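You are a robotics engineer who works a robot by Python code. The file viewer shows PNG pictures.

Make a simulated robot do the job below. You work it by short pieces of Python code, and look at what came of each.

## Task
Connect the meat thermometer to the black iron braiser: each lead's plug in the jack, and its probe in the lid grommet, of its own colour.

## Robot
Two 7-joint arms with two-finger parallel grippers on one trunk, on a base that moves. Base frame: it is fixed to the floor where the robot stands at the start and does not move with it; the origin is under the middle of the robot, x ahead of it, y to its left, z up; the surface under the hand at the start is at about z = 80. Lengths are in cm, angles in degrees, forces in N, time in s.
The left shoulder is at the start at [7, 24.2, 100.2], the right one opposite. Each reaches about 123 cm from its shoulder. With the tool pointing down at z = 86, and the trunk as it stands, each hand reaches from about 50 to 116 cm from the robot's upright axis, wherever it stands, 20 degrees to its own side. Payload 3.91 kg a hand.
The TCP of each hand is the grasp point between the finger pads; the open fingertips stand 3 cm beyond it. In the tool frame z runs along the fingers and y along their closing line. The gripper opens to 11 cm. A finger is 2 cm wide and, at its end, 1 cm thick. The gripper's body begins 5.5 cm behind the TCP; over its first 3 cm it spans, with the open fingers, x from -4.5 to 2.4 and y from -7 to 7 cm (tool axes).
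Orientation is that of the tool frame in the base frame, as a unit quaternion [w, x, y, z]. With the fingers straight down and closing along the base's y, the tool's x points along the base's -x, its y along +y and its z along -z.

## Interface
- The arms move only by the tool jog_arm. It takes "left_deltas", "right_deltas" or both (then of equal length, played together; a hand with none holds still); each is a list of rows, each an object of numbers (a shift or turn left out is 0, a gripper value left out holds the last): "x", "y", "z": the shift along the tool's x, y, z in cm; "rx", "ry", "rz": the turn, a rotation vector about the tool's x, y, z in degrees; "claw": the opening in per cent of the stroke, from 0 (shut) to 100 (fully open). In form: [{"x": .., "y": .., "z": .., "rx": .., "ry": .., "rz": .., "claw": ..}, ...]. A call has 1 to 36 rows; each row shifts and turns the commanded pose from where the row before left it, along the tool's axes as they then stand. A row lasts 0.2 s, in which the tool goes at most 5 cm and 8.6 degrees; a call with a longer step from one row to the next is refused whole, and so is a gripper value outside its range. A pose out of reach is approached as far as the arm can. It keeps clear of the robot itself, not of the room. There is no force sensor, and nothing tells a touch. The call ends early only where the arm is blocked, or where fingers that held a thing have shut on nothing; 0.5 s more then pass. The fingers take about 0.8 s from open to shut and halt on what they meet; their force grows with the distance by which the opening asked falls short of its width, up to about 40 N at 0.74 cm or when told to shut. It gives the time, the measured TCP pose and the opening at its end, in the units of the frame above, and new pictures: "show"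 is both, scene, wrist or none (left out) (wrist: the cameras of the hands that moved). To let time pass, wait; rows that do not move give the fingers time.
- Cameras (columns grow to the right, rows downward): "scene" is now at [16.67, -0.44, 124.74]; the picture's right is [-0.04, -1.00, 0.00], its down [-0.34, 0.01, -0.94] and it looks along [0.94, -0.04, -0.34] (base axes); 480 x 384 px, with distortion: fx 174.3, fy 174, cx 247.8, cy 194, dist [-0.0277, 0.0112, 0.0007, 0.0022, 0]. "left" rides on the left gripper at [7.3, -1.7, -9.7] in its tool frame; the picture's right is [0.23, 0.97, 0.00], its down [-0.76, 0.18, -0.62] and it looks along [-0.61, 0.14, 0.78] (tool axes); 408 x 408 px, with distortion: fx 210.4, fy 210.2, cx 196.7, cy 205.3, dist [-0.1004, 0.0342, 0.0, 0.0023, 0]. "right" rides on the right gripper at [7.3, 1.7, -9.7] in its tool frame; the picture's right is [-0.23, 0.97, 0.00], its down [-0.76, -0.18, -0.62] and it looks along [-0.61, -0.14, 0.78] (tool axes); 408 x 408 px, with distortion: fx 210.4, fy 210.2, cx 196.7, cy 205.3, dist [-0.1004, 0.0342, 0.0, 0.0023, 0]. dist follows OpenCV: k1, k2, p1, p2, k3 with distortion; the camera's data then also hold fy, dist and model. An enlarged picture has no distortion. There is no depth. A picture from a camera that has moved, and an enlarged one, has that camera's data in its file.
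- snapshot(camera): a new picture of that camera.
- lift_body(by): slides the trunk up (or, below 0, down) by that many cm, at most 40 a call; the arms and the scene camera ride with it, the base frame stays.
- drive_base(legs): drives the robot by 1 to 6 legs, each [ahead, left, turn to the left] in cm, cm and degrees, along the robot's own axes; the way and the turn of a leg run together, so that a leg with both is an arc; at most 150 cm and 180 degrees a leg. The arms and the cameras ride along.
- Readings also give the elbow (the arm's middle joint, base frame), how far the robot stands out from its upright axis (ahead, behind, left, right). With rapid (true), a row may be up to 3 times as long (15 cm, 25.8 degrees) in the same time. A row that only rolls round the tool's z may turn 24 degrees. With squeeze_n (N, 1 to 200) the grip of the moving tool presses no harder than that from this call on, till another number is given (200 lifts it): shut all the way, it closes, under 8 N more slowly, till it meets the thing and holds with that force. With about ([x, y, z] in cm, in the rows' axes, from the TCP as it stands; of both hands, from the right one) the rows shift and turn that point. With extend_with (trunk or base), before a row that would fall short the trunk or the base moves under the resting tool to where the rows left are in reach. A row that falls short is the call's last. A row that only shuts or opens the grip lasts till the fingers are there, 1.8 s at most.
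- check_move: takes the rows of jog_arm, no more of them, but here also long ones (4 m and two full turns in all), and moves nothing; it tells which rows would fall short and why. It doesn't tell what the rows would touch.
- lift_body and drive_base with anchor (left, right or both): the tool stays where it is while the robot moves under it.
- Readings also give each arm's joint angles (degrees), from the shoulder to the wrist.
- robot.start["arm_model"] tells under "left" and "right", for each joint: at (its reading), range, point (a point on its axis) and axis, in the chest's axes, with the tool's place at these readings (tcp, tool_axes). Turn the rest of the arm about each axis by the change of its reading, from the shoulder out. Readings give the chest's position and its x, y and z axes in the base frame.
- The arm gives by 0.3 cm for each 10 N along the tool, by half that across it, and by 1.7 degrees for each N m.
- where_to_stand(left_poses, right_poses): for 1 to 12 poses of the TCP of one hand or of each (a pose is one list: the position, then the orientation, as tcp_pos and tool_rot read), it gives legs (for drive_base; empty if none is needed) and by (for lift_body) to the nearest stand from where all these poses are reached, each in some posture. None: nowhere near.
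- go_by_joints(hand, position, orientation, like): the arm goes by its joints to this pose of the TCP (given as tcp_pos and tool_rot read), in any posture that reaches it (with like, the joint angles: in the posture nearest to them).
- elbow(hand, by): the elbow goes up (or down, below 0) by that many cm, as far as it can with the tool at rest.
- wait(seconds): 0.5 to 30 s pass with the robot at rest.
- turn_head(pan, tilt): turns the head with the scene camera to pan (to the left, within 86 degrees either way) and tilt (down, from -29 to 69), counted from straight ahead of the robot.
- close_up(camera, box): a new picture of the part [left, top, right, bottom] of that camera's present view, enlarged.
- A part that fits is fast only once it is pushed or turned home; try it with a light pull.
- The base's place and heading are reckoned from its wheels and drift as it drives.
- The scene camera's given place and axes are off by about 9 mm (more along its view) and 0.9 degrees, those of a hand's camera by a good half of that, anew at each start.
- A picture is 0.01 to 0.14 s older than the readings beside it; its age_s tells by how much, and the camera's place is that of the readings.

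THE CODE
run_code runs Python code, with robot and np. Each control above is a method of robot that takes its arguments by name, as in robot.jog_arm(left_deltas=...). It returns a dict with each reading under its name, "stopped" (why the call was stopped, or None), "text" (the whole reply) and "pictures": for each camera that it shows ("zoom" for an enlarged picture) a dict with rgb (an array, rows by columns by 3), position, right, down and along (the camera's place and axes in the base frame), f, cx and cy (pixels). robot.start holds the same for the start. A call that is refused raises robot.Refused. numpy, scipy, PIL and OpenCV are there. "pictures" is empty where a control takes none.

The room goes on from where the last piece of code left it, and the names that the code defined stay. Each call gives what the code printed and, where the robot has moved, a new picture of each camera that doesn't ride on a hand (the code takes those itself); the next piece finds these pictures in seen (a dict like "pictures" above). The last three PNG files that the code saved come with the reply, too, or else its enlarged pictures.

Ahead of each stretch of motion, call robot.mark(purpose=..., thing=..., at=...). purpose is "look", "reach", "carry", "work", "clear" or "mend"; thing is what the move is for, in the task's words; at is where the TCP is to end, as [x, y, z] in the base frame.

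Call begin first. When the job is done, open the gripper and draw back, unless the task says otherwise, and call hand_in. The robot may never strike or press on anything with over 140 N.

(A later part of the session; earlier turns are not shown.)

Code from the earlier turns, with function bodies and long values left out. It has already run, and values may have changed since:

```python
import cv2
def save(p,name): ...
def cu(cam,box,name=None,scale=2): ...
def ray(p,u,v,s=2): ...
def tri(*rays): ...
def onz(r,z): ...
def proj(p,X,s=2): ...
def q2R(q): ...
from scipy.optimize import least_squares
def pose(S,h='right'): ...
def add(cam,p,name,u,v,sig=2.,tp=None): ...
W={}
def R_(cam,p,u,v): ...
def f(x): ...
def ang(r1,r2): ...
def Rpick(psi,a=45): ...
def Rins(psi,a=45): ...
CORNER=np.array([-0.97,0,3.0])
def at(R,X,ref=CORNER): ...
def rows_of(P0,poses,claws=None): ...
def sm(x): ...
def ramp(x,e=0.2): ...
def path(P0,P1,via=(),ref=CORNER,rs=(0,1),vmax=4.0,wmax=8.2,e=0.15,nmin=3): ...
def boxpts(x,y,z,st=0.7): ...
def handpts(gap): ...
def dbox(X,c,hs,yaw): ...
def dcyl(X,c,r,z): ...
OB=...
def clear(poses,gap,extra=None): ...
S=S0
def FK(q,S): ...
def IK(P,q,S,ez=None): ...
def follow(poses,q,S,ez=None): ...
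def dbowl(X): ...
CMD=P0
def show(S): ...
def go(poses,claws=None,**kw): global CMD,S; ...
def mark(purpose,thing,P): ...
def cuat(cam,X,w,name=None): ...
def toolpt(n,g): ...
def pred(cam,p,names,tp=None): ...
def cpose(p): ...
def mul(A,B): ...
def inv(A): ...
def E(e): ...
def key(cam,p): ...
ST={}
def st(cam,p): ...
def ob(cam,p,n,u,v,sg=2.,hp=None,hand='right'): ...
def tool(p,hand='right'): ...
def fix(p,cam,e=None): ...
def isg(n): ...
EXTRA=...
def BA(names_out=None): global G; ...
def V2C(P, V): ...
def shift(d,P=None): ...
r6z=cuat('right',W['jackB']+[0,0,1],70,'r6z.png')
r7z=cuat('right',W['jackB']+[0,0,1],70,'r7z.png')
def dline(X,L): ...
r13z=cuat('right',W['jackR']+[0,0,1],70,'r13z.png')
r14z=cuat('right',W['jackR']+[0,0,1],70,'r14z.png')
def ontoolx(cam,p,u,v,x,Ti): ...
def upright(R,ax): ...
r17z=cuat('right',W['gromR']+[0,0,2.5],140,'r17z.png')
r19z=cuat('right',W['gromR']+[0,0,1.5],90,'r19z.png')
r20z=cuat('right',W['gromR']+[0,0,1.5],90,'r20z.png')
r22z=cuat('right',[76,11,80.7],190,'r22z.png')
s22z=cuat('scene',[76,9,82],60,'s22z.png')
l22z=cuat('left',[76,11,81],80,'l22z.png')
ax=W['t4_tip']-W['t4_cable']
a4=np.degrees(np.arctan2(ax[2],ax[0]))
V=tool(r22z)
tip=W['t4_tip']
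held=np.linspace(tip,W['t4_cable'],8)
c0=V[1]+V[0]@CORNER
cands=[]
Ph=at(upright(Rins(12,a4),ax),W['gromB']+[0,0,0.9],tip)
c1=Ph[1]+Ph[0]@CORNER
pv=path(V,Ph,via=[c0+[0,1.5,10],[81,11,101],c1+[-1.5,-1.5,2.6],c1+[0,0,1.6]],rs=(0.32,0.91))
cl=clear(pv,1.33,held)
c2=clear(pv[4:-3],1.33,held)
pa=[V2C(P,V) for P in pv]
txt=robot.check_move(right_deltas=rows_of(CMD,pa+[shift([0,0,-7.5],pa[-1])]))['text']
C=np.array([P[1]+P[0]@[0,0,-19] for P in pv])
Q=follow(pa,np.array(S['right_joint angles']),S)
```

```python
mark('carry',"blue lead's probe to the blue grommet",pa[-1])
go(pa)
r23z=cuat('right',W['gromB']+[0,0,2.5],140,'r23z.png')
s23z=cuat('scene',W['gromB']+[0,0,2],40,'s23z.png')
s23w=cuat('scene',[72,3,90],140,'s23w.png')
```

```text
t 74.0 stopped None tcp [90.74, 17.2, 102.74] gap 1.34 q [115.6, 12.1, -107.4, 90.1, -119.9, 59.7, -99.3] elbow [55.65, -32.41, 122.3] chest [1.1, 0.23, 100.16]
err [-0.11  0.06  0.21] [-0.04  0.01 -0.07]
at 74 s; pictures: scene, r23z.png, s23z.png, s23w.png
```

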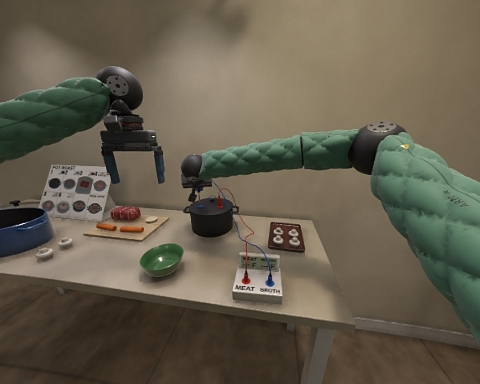

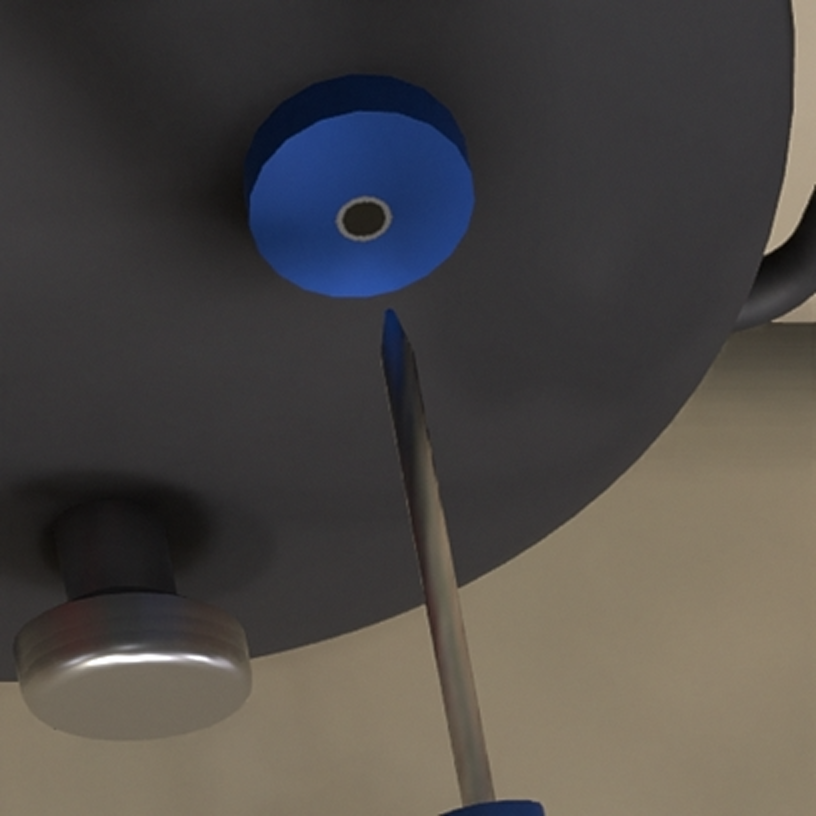

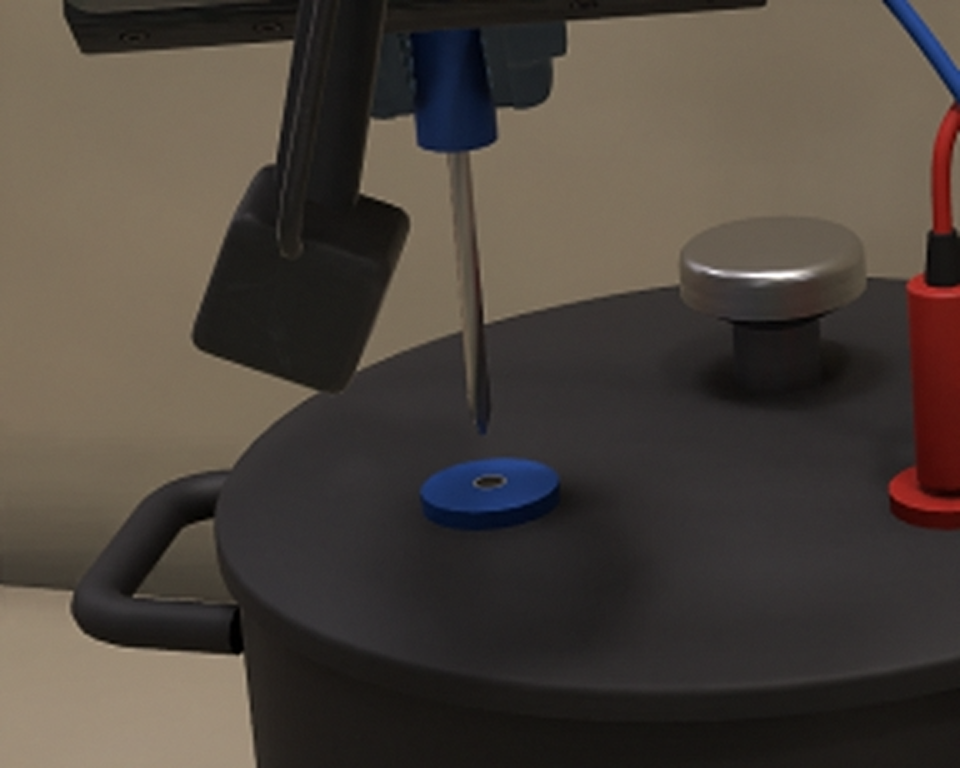

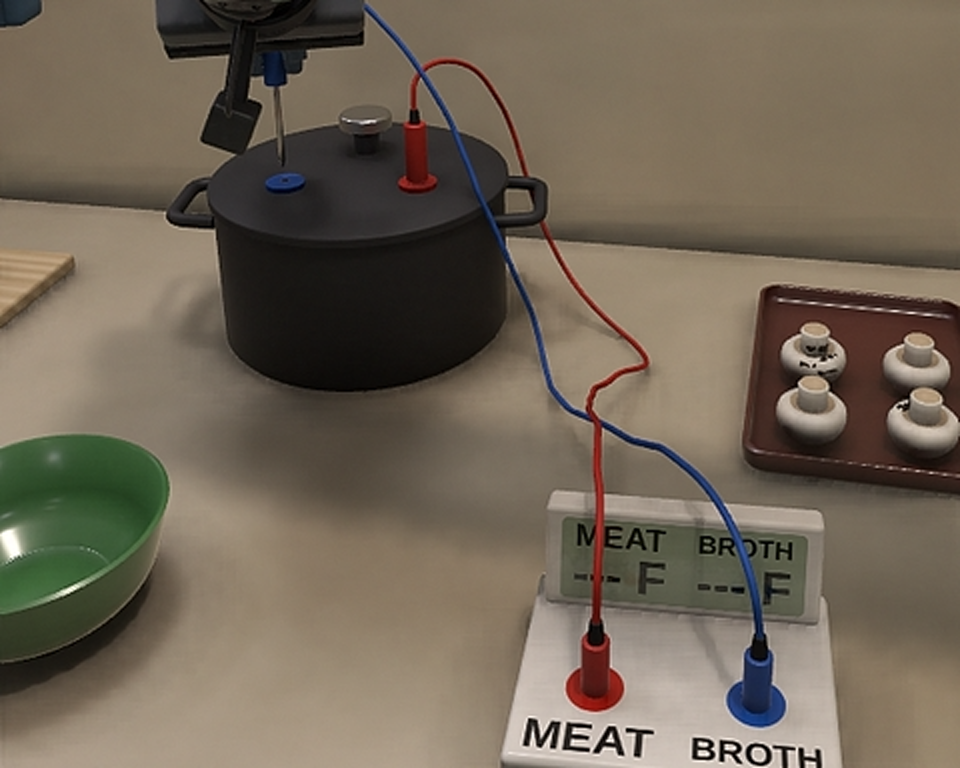

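```python
V=tool(r23z);print('pred tip',proj(fix(r23z,'right'),V[1]+V[0]@W['t4_tip']))
ob('right',r23z,'gromB',363.5,218.5,1.);ob('scene',s23z,'gromB',489.5,481.5,1.5)
ob('right',r23z,'t4b_tip',389,310,1.5,r23z);ob('scene',s23z,'t4b_tip',483,435,2,r23z)
EXTRA.append(lambda w:list((w['t4b_tip']-w['t4_tip'])/0.07)+list((w['t3b_tip']-w['t3_tip'])/0.07))
BA(['t4_tip','t4b_tip','t4_cable','gromR','gromB'])
V=tool(r23z);X=V[1]+V[0]@W['t4b_tip'];off=X-W['gromB'];print('off',off,'axis',V[0]@(W['t4b_tip']-W['t4_cable']), ST[st('right',r23z)][1])
```

```text
pred tip [385.72 313.41]
scene [ 0.58 -0.69  1.13  0.53  0.53 -0.26]
left [ 0.77  0.42  0.98  0.23 -0.2   0.66]
right [-0.14  0.17  1.43  0.33  0.39  0.26]
G [ 0.95  5.6   2.98  2.35 -6.44  2.52  4.59  0.02]
gromB [92.97 17.52 92.57] [0.1  0.05 0.07]
gromR [92.76  8.5  92.57] [0.09 0.05 0.07]
t4_cable [-2.8  -0.02  0.86] [0.06 0.04 0.07]
t4_tip [6.16 0.04 7.28] [0.03 0.02 0.07]
t4b_tip [6.18 0.08 7.29] [0.03 0.02 0.09]
rms 0.45 [('left', 'm5', [2.1, 0.1]), ('left', 'm6', [2.0, 0.3]), ('scene', 'f++', [-2.0, 0.0])]
off [0.28 0.12 0.86] axis [ -0.05  -0.01 -11.04] [ 0.06  0.13  0.01 -0.03  0.01  0.03]
at 74 s; pictures: none, as the robot has not moved
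```

```python
l23z=cuat('left',W['gromB']+[0,0,0.5],50,'l23z.png')
def width(p,col,ctr,tipname):
    im=p['rgb'].astype(float);im=cv2.resize(im,None,fx=2,fy=2,interpolation=cv2.INTER_CUBIC)
    s=im[...,0]-im[...,1] if col=='r' else im[...,2]-im[...,0]
    q=fix(p,'right');V=tool(p);cz=W[ctr]
    c=onz(ray(q,*proj(q,cz)),cz[2]-0.2)
    # extent across the line of sight, measured on the rim's plane
    hd=c-q['position'];hd[2]=0;hd/=np.linalg.norm(hd);sd=np.array([-hd[1],hd[0],0]);c=cz-[0,0,0.2]
    out=[]
    for sg in (1,-1):
        e=[]
        for an in np.radians(np.linspace(-25,25,21)):
            dv=sg*sd*np.cos(an)+hd*np.sin(an);rr=np.linspace(1.0,1.7,141)
            uv=np.array([proj(q,c+r*dv) for r in rr]).astype(np.float32)
            val=cv2.remap(s.astype(np.float32),uv[None,:,0],uv[None,:,1],cv2.INTER_LINEAR)[0]
            th=(val[20:40].mean()+val[-15:].mean())/2;e.append(rr[np.argmax(val<th)])
        out.append(np.mean(e))
    return np.round(out,3).tolist(),round(sum(out),3)
print(width(r17z,'r','gromR',None),width(r23z,'b','gromB',None))
```

```text
([1.311, 1.322], np.float64(2.633)) ([1.316, 1.309], np.float64(2.625))
at 74 s; pictures: l23z.png
```

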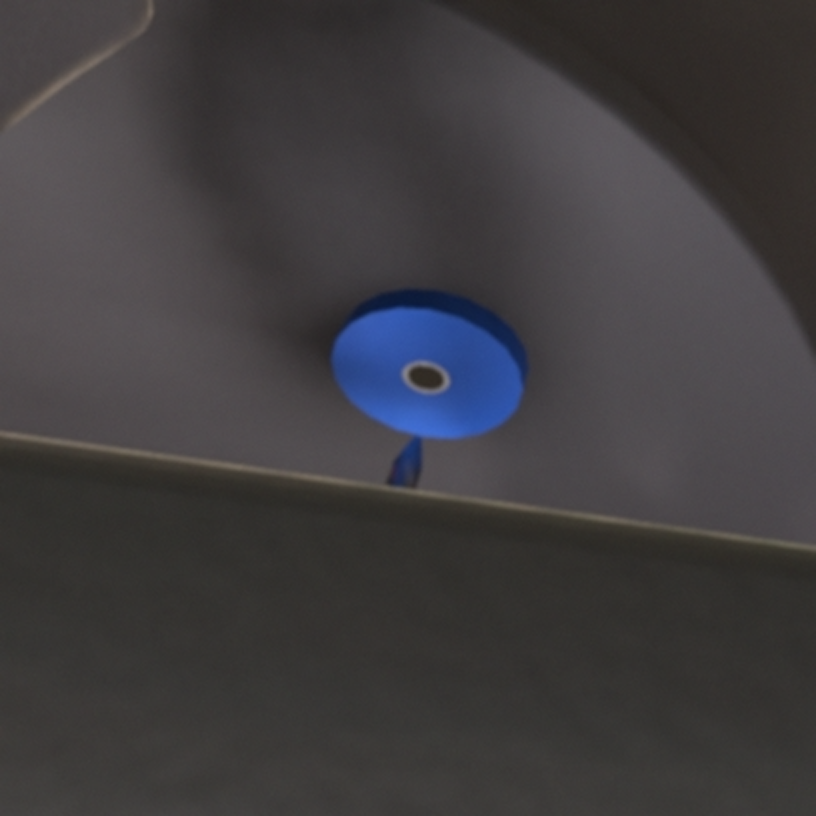

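```python
ob('left',l23z,'gromB',426,377,1.5);ob('left',l23z,'t4b_tip',417,436,2,r23z)
BA(['t4b_tip','gromB'])
V=tool(r23z);X=V[1]+V[0]@W['t4b_tip'];off=X-W['gromB'];print('off',off)
assert np.abs(off-[0.25,0.11,0.87]).max()<0.15
P=shift(np.array([0.02,0,0.15])-off)
mark('carry',"blue lead's probe to the blue grommet",P)
go(path(CMD,P,vmax=0.7,e=0.3))
r24z=cuat('right',W['gromB']+[0,0,1],80,'r24z.png')
s24z=cuat('scene',W['gromB']+[0,0,1],30,'s24z.png')
l24z=cuat('left',W['gromB']+[0,0,0.5],50,'l24z.png')
```

```text
scene [ 0.58 -0.69  1.13  0.53  0.53 -0.25]
left [ 0.77  0.42  0.98  0.23 -0.2   0.66]
right [-0.14  0.17  1.43  0.33  0.39  0.26]
G [ 0.95  5.6   2.98  2.35 -6.44  2.52  4.59  0.02]
gromB [92.98 17.52 92.56] [0.09 0.05 0.07]
t4b_tip [6.18 0.08 7.28] [0.03 0.02 0.09]
rms 0.45 [('left', 'm5', [2.1, 0.1]), ('left', 'm6', [2.0, 0.3]), ('scene', 'f++', [-2.0, 0.0])]
off [0.24 0.12 0.88]
t 75.0 stopped None tcp [90.65, 16.97, 102.01] gap 1.34 q [115.2, 12.2, -107.6, 90.6, -120.7, 59.7, -98.6] elbow [56.24, -32.03, 122.07] chest [1.09, 0.24, 100.16]
err [ 0.02 -0.05  0.21] [-0.05  0.11 -0.06]
at 75 s; pictures: scene, r24z.png, s24z.png, l24z.png
```

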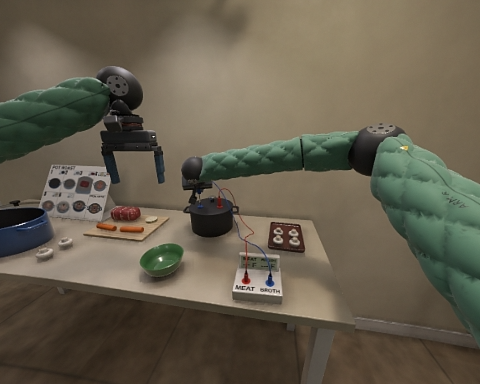

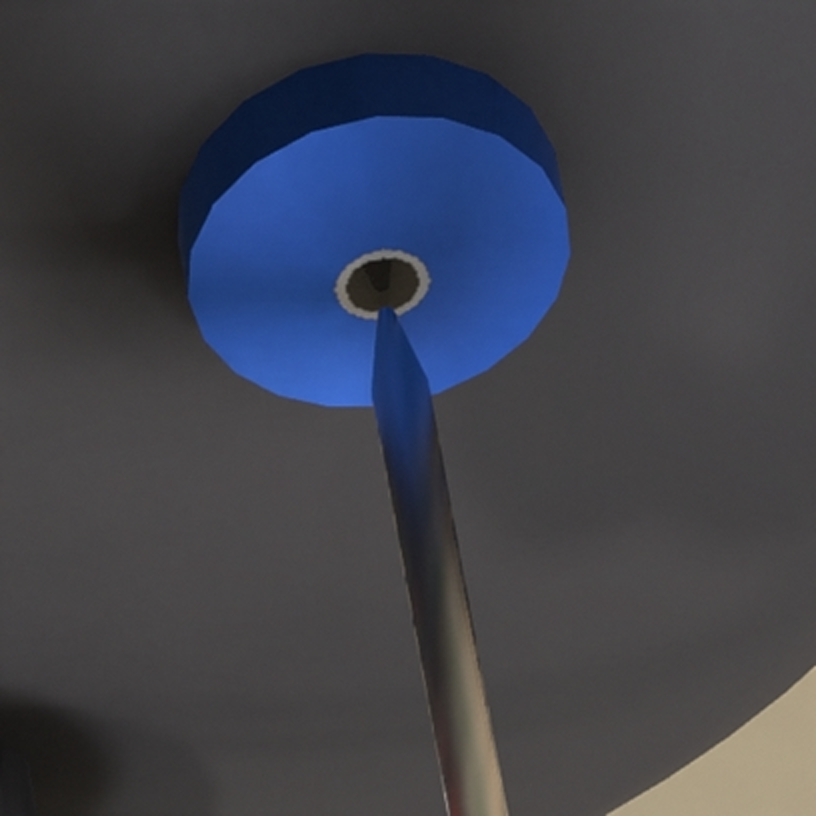

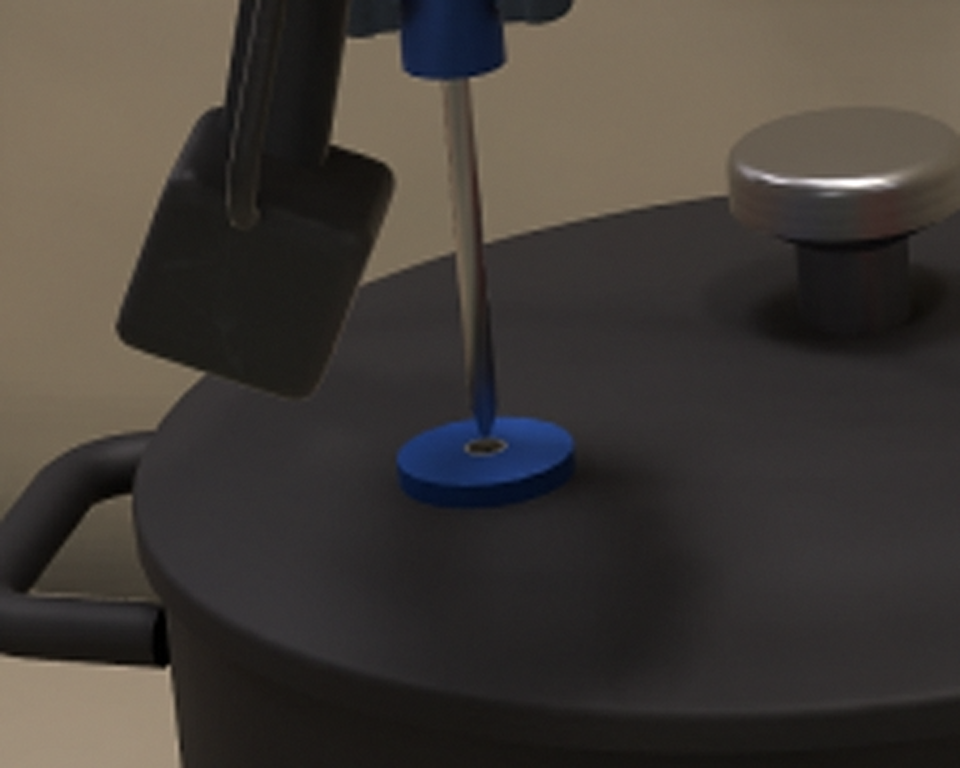

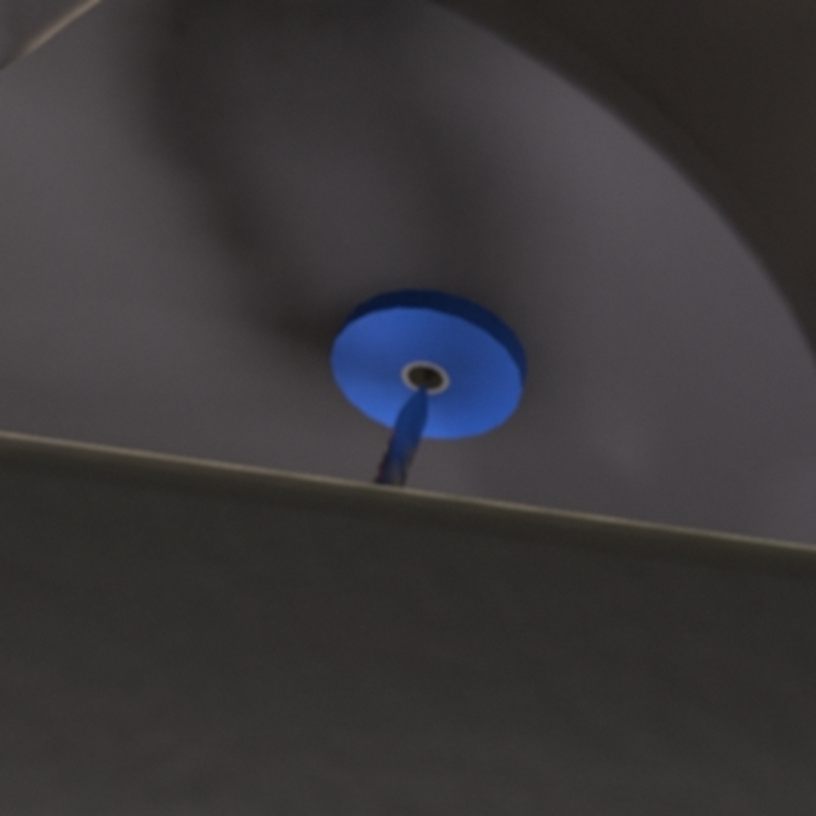

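```python
cx,cy=-0.1,-0.02
z0=S['right_tcp_pos'][2]
mark('work',"push the blue probe into the blue grommet",shift([cx,cy,-6.45]))
go([shift([cx,cy,-z]) for z in (0.03,0.25,0.65,1.1)])
print('went',z0-S['right_tcp_pos'][2])
r25z=cuat('right',W['gromB']+[0,0,2.0],120,'r25z.png')
```

```text
t 76.1 stopped None tcp [90.48, 16.92, 100.89] gap 1.34 q [114.7, 12.3, -108.0, 91.3, -122.1, 59.7, -97.3] elbow [56.01, -32.38, 121.63] chest [1.13, 0.24, 100.16]
err [-0.05 -0.08  0.19] [ 0.02 -0.14  0.09]
went 1.1200000000000045
at 76 s; pictures: scene, r25z.png
```

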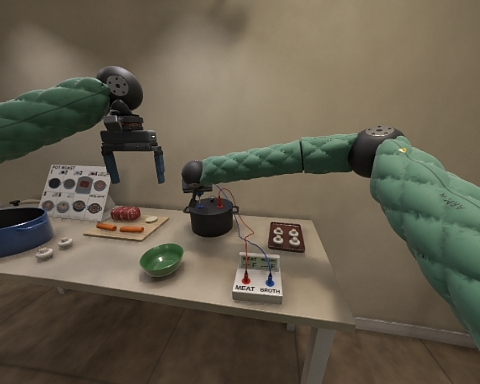

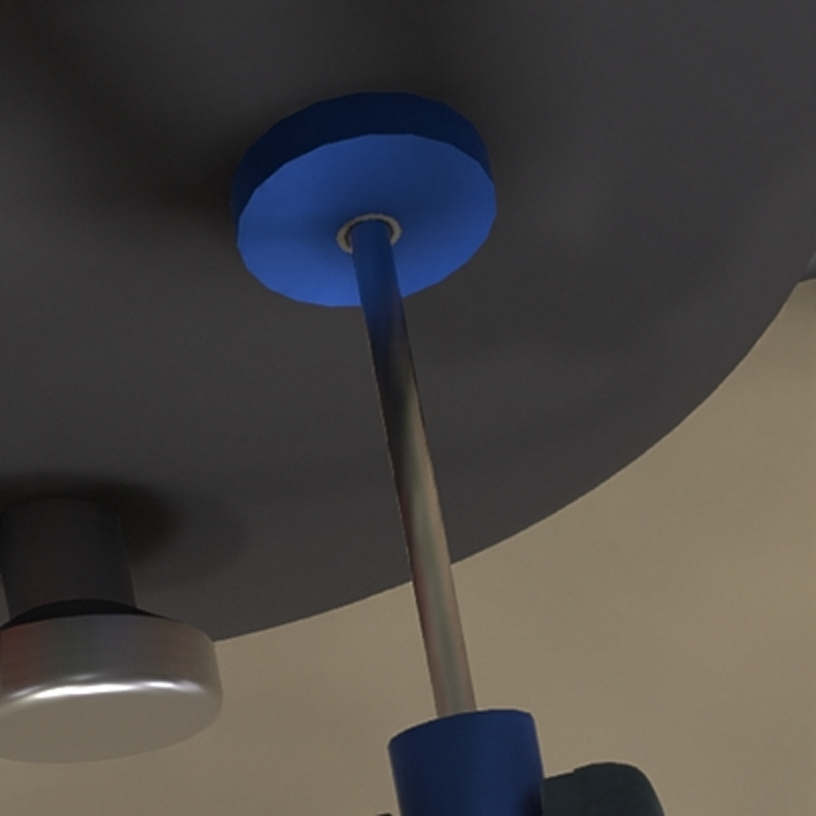

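```python
go([shift([0,0,-z]) for z in (0.4,1.15,2.0,2.85,3.65,4.35,4.8,5.15,5.38)])
print('went',z0-S['right_tcp_pos'][2])
r26z=cuat('right',W['gromB']+[0,0,1.5],90,'r26z.png')
s26w=cuat('scene',[70,3,88],140,'s26w.png')
```

```text
t 78.3 stopped None tcp [90.39, 17.0, 95.88] gap 1.33 q [111.7, 12.0, -109.6, 92.2, -126.6, 59.2, -94.0] elbow [57.34, -32.26, 118.92] chest [0.89, 0.31, 100.15]
err [-0.14 -0.    0.56] [-0.05 -0.41  0.04]
went 6.13000000000001
at 78 s; pictures: scene, r26z.png, s26w.png
```

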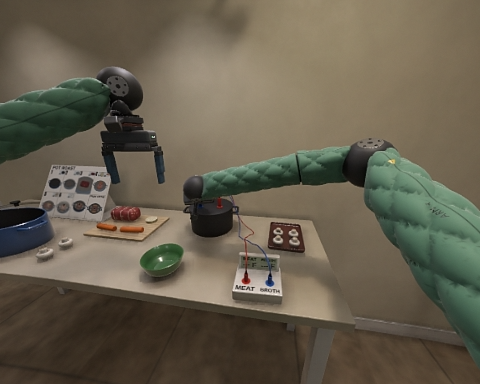

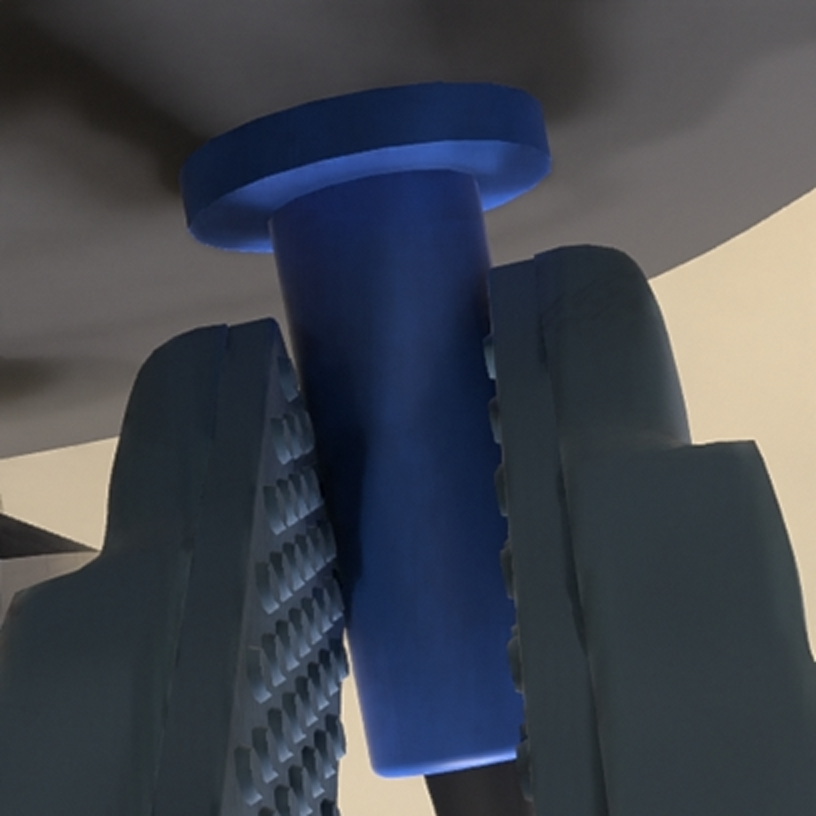

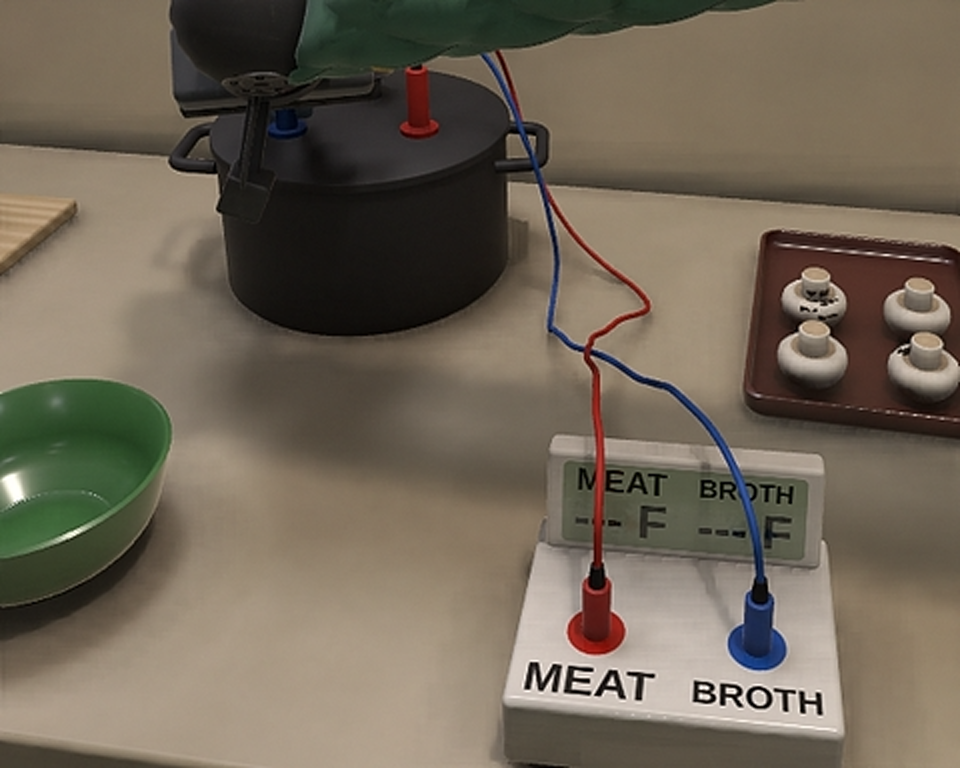

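```python
mark('work',"light pull on the blue probe",shift([0,0,0.75]))
go([shift([0,0,0.2]),shift([0,0,0.36])])
go([CMD,shift([0,0,0.1]),shift([0,0,0.28]),shift([0,0,0.4])],squeeze_n=1.2)
r27z=cuat('right',W['gromB']+[0,0,1.5],90,'r27z.png')
r27r=cuat('right',W['gromR']+[0,0,1.5],110,'r27r.png')
r27=robot.snapshot(camera='right')['pictures']['right'];save(cv2.resize(r27['rgb'],None,fx=2,fy=2,interpolation=cv2.INTER_CUBIC),'r27.png')
```

```text
t 78.9 stopped None tcp [90.43, 17.01, 95.89] gap 1.33 q [111.8, 12.0, -109.5, 92.1, -126.1, 59.2, -94.4] elbow [57.11, -32.08, 118.83] chest [1.02, 0.3, 100.16]
err [-0.1   0.01  0.21] [-0.21  0.09 -0.01]
t 80.2 stopped None tcp [90.51, 17.14, 96.34] gap 1.43 q [112.0, 12.0, -109.3, 91.9, -125.5, 59.3, -94.7] elbow [57.32, -32.19, 119.09] chest [1.06, 0.3, 100.17]
err [-0.02  0.14  0.26] [-0.12  0.26 -0.22]
at 80 s; pictures: scene, r27z.png, r27r.png, r27.png
```

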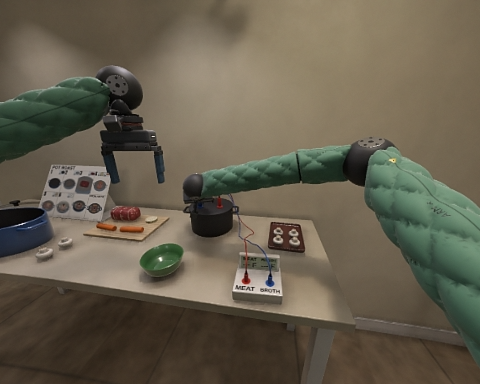

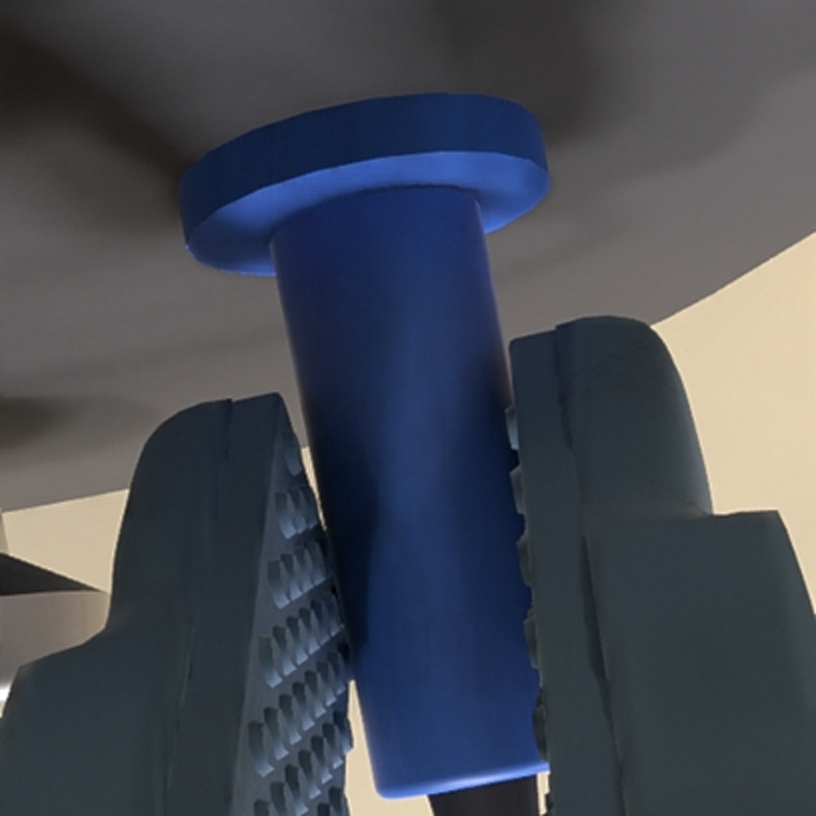

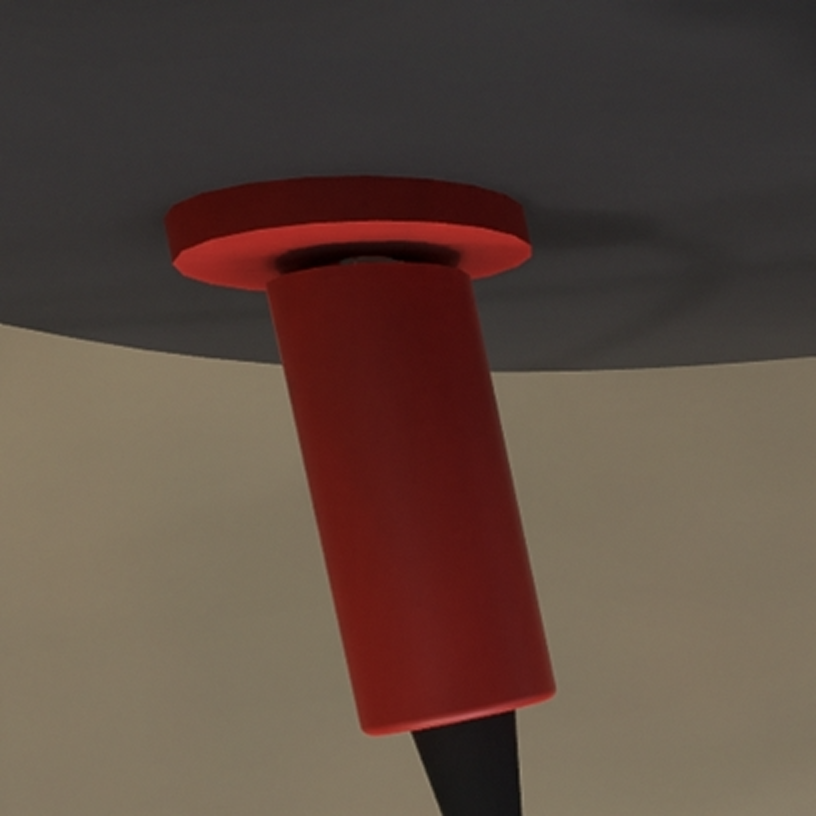

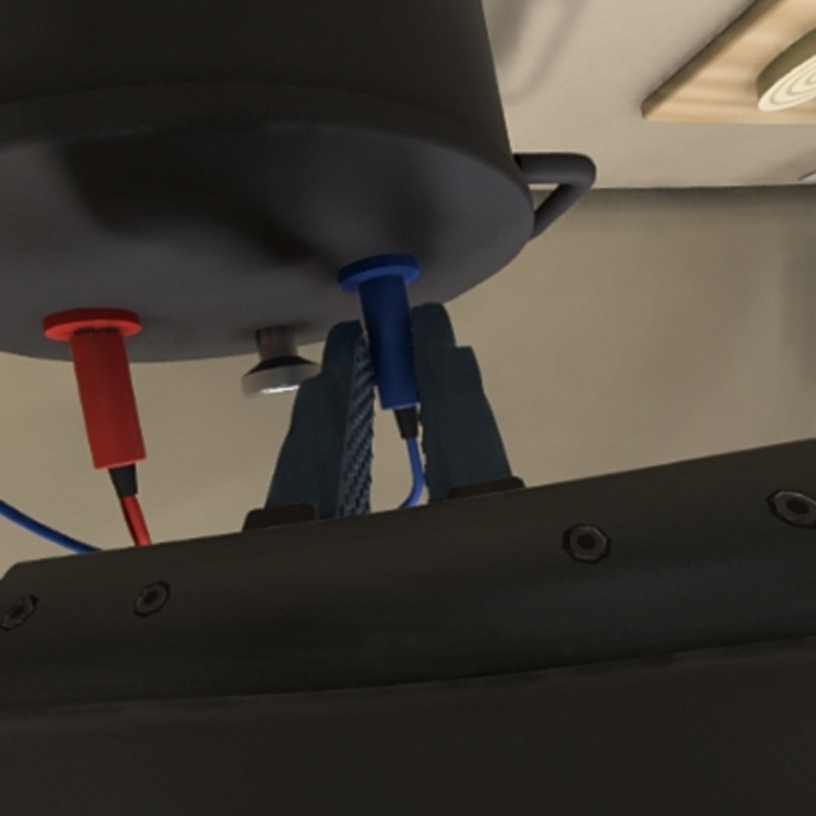

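```python
def circfit(p,uvs,r=None,z=None,c0=None,fixxy=None):
    rs=[R_('right',p,*a) for a in uvs]
    if fixxy is None:
        s=least_squares(lambda x:[np.linalg.norm(onz(q,z)[:2]-x[:2])-x[2] for q in rs],np.r_[c0[:2],r]);return s.x,s.fun
    s=least_squares(lambda x:[np.linalg.norm(onz(q,x[0])[:2]-fixxy)-r for q in rs],[z+0.3]);return s.x,s.fun
def edgez(p,uv,c,r):
    o,d=R_('right',p,*uv);a=d[:2]@d[:2];b=2*d[:2]@(o[:2]-c[:2]);cc=(o[:2]-c[:2])@(o[:2]-c[:2])-r*r
    t=(-b-np.sqrt(b*b-4*a*cc))/(2*a);return round(o[2]+t*d[2],3)
for n,p,c,rim_,edge in [('red pressed',r19z,W['gromR'],(372,125),(378,192)),('red pulled',r20z,W['gromR'],(355,124),(362,194)),('red now',r27r,W['gromR'],(362,221),(370,264)),
                       ('blue pressed',r26z,W['gromB'],(372,148),(376,177)),('blue pulled',r27z,W['gromB'],(372,159),(376,190))]:
    a,b=edgez(p,rim_,c,1.31),edgez(p,edge,c,0.73);print(n,a,b,round(b-a,3))
for n,p,c,rim_,edge in [('blue plug pressed',r6z,W['jackB'],(362,168),(368,207)),('blue plug pulled',r7z,W['jackB'],(352,187),(360,235)),('red plug pressed',r13z,W['jackR'],(335,184),(342,233)),('red plug pulled',r14z,W['jackR'],(365,219),(372,268))]:
    a,b=edgez(p,rim_,c,1.25),edgez(p,edge,c,0.6);print(n,a,b,round(b-a,3))
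r27g=cuat('right',W['gromR']+[0,0,0.1],50,'r27g.png')
r27h=cuat('right',W['gromB']+[0,0,0.1],50,'r27h.png')
s27=cuat('scene',[58,-6,85],70,'s27.png')
```

```text
red pressed 92.449 92.655 0.206
red pulled 92.466 92.678 0.212
red now 92.675 92.891 0.216
blue pressed 92.516 92.554 0.038
blue pulled 92.646 92.672 0.026
blue plug pressed 83.469 83.466 -0.003
blue plug pulled 83.592 83.616 0.024
red plug pressed 83.606 83.605 -0.001
red plug pulled 83.833 83.83 -0.003
at 80 s; pictures: r27g.png, r27h.png, s27.png
```

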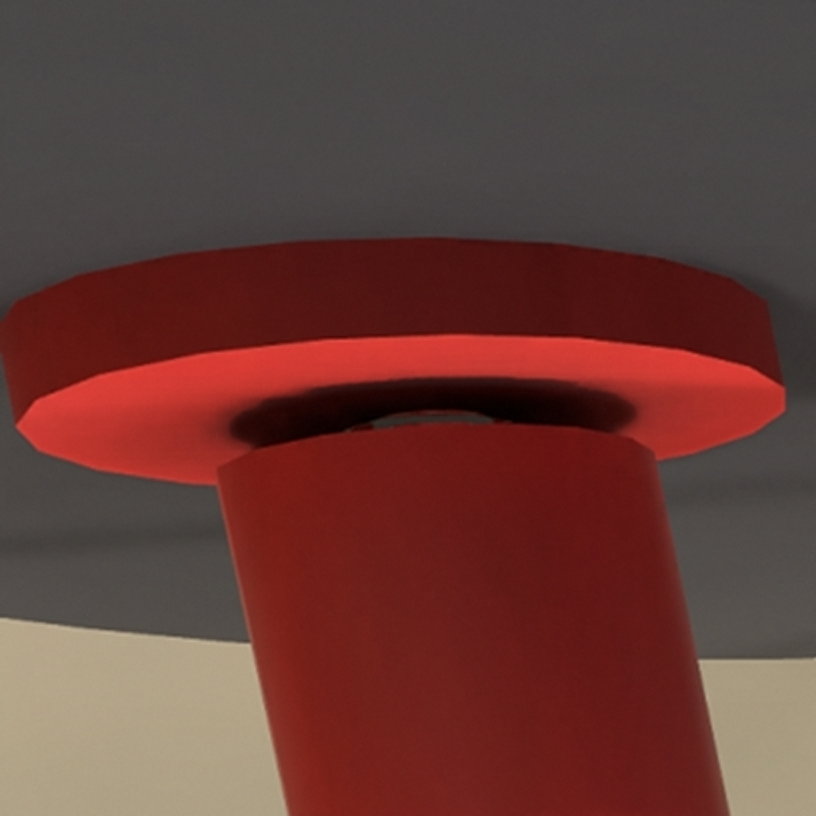

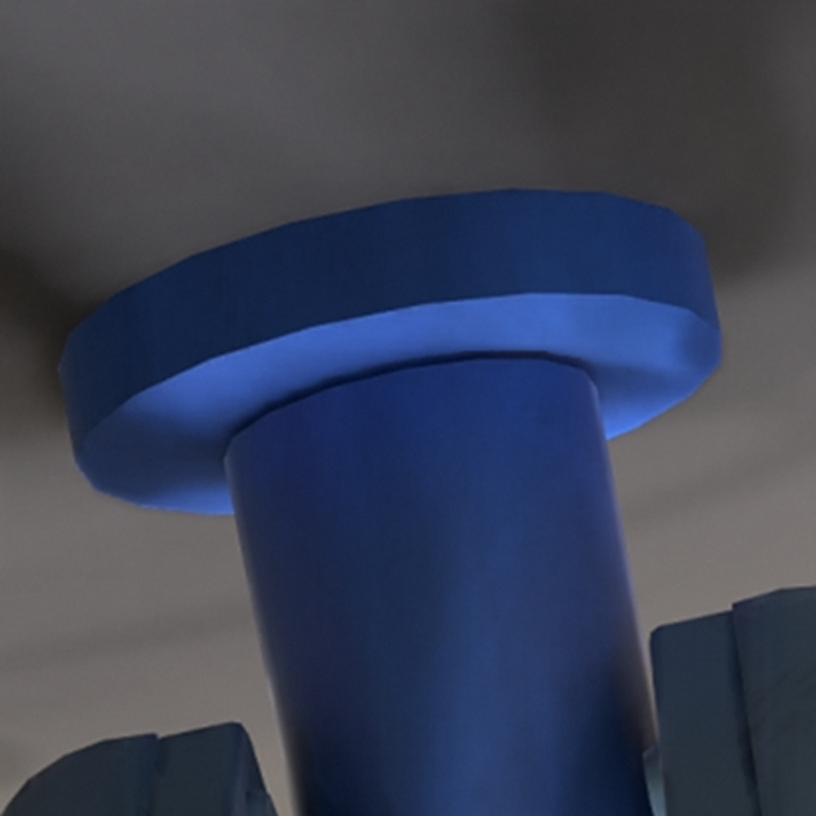

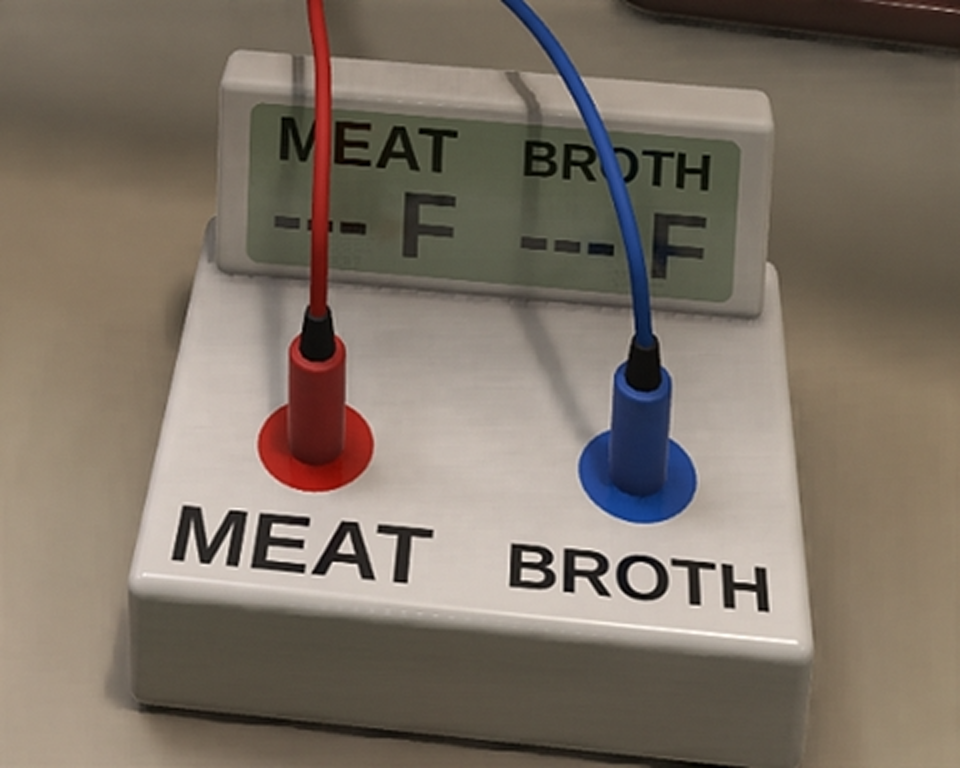

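```python
s27w=cuat('scene',[92,8,95],70,'s27w.png')
sp=np.array([(400,-20),(450,10),(483,52),(510,100),(535,165),(555,250)],float)
sp=np.vstack([np.linspace(a,b,30) for a,b in zip(sp,sp[1:])]);srs=[R_('scene',s26w,*a) for a in sp]
for a in [(1,506),(50,535),(100,552)]:
    r=R_('right',r27,*a);res=[tri(r,s_) for s_ in srs]
    e=np.array([np.linalg.norm(np.cross(x[0]-r[0],r[1])) for x in res]);i=e.argmin();print(a,res[i][0],e[i].round(2),sp[i])
V=tool(r27z);c0=V[1]+V[0]@CORNER
print('corner rel blue grommet',c0-W['gromB'])
dRB=W['gromR']-W['gromB']
Pr=shift(dRB+[0,0,-0.1],V);c1=Pr[1]+Pr[0]@CORNER
h=np.array([np.cos(np.radians(12)),np.sin(np.radians(12)),0])
Pc=at(V[0],c0-3.0*h+[0,0,0.8])
pcv=path(V,Pc,vmax=1.8,e=0.3)
pv=path(Pc,Pr,via=[c0-4*h+[0,-3,0.8],c1-5*h+[0,0,0.6],c1-2.5*h+[0,0,0.2]],vmax=2.2,e=0.25)
OB['redprobe']=lambda X:dcyl(X,W['gromR'][:2],0.75,98)
OB['blueprobe']=lambda X:dcyl(X,W['gromB'][:2],0.75,98)
cl=clear(pcv+pv,3.5);print(len(pv),cl)
pc=[V2C(P,V) for P in pcv];pa=[V2C(P,V) for P in pv]
print(robot.check_move(right_deltas=rows_of(CMD,pc+pa))['text'])
```

```text
(1, 506) [93.38  3.99 97.47] 0.03 [484.86  55.31]
(50, 535) [93.84  5.02 98.79] 0.01 [469.34  34.62]
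(100, 552) [94.65  6.04 99.86] 0.0 [454.55  15.79]
corner rel blue grommet [0.73 0.16 2.77]
8 {'table': (12.75, 'cam', 10), 'bowl': (8.85, 'cam', 1), 'therm': (14.29, 'cam', 7), 'disp': (10.81, 'cam', 7), 'pot': (1.4, 'finger', 10), 'tray': (19.34, 'cam', 8), 'lefthand': (3.68, 'wrist', 2), 'bluelead': (16.0, 'cam', 7), 'redlead': (1.75, 'finger', 10), 'redprobe': (0.99, 'finger', 10), 'blueprobe': (0.99, 'finger', 0)}
every row is in reach
at 80 s; pictures: scene, s27w.png
```

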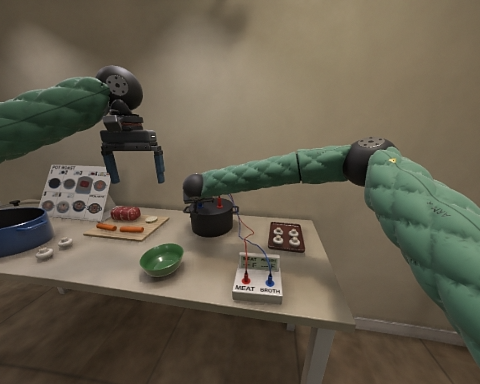

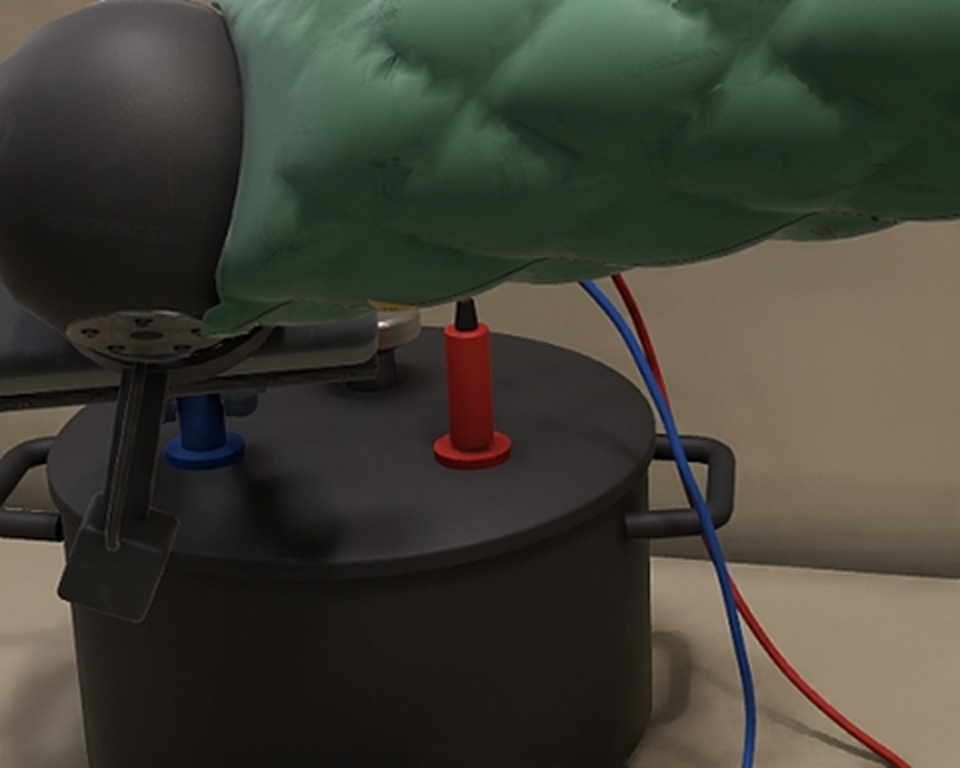

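```python
mark('clear',"blue lead's probe",pc[-1])
go([CMD]+pc,[32]+[None]*len(pc))
if not S['stopped'] and S['right_finger_gap']>3:
    mark('mend',"red lead's probe, 2 mm short of home",pa[-1])
    go(pa,squeeze_n=200)
r28z=cuat('right',W['gromR']+[0,0,2],130,'r28z.png')
r28b=cuat('right',W['gromB']+[0,0,2],90,'r28b.png')
s28=cuat('scene',[92,10,95],70,'s28.png')
```

```text
t 81.6 stopped None tcp [87.56, 16.32, 97.14] gap 3.55 q [113.3, 13.6, -108.8, 96.5, -125.7, 61.4, -92.8] elbow [56.62, -33.33, 120.48] chest [1.0, 0.29, 100.17]
err [-0.03 -0.05  0.28] [-0.17  0.2  -0.11]
t 83.7 stopped None tcp [90.24, 7.86, 96.23] gap 3.55 q [113.3, 20.9, -110.9, 98.7, -126.7, 57.3, -96.1] elbow [54.92, -40.56, 119.38] chest [0.95, 0.19, 100.11]
err [-0.09 -0.12  0.28] [-0.12  0.26  0.03]
at 84 s; pictures: scene, r28z.png, r28b.png, s28.png
```

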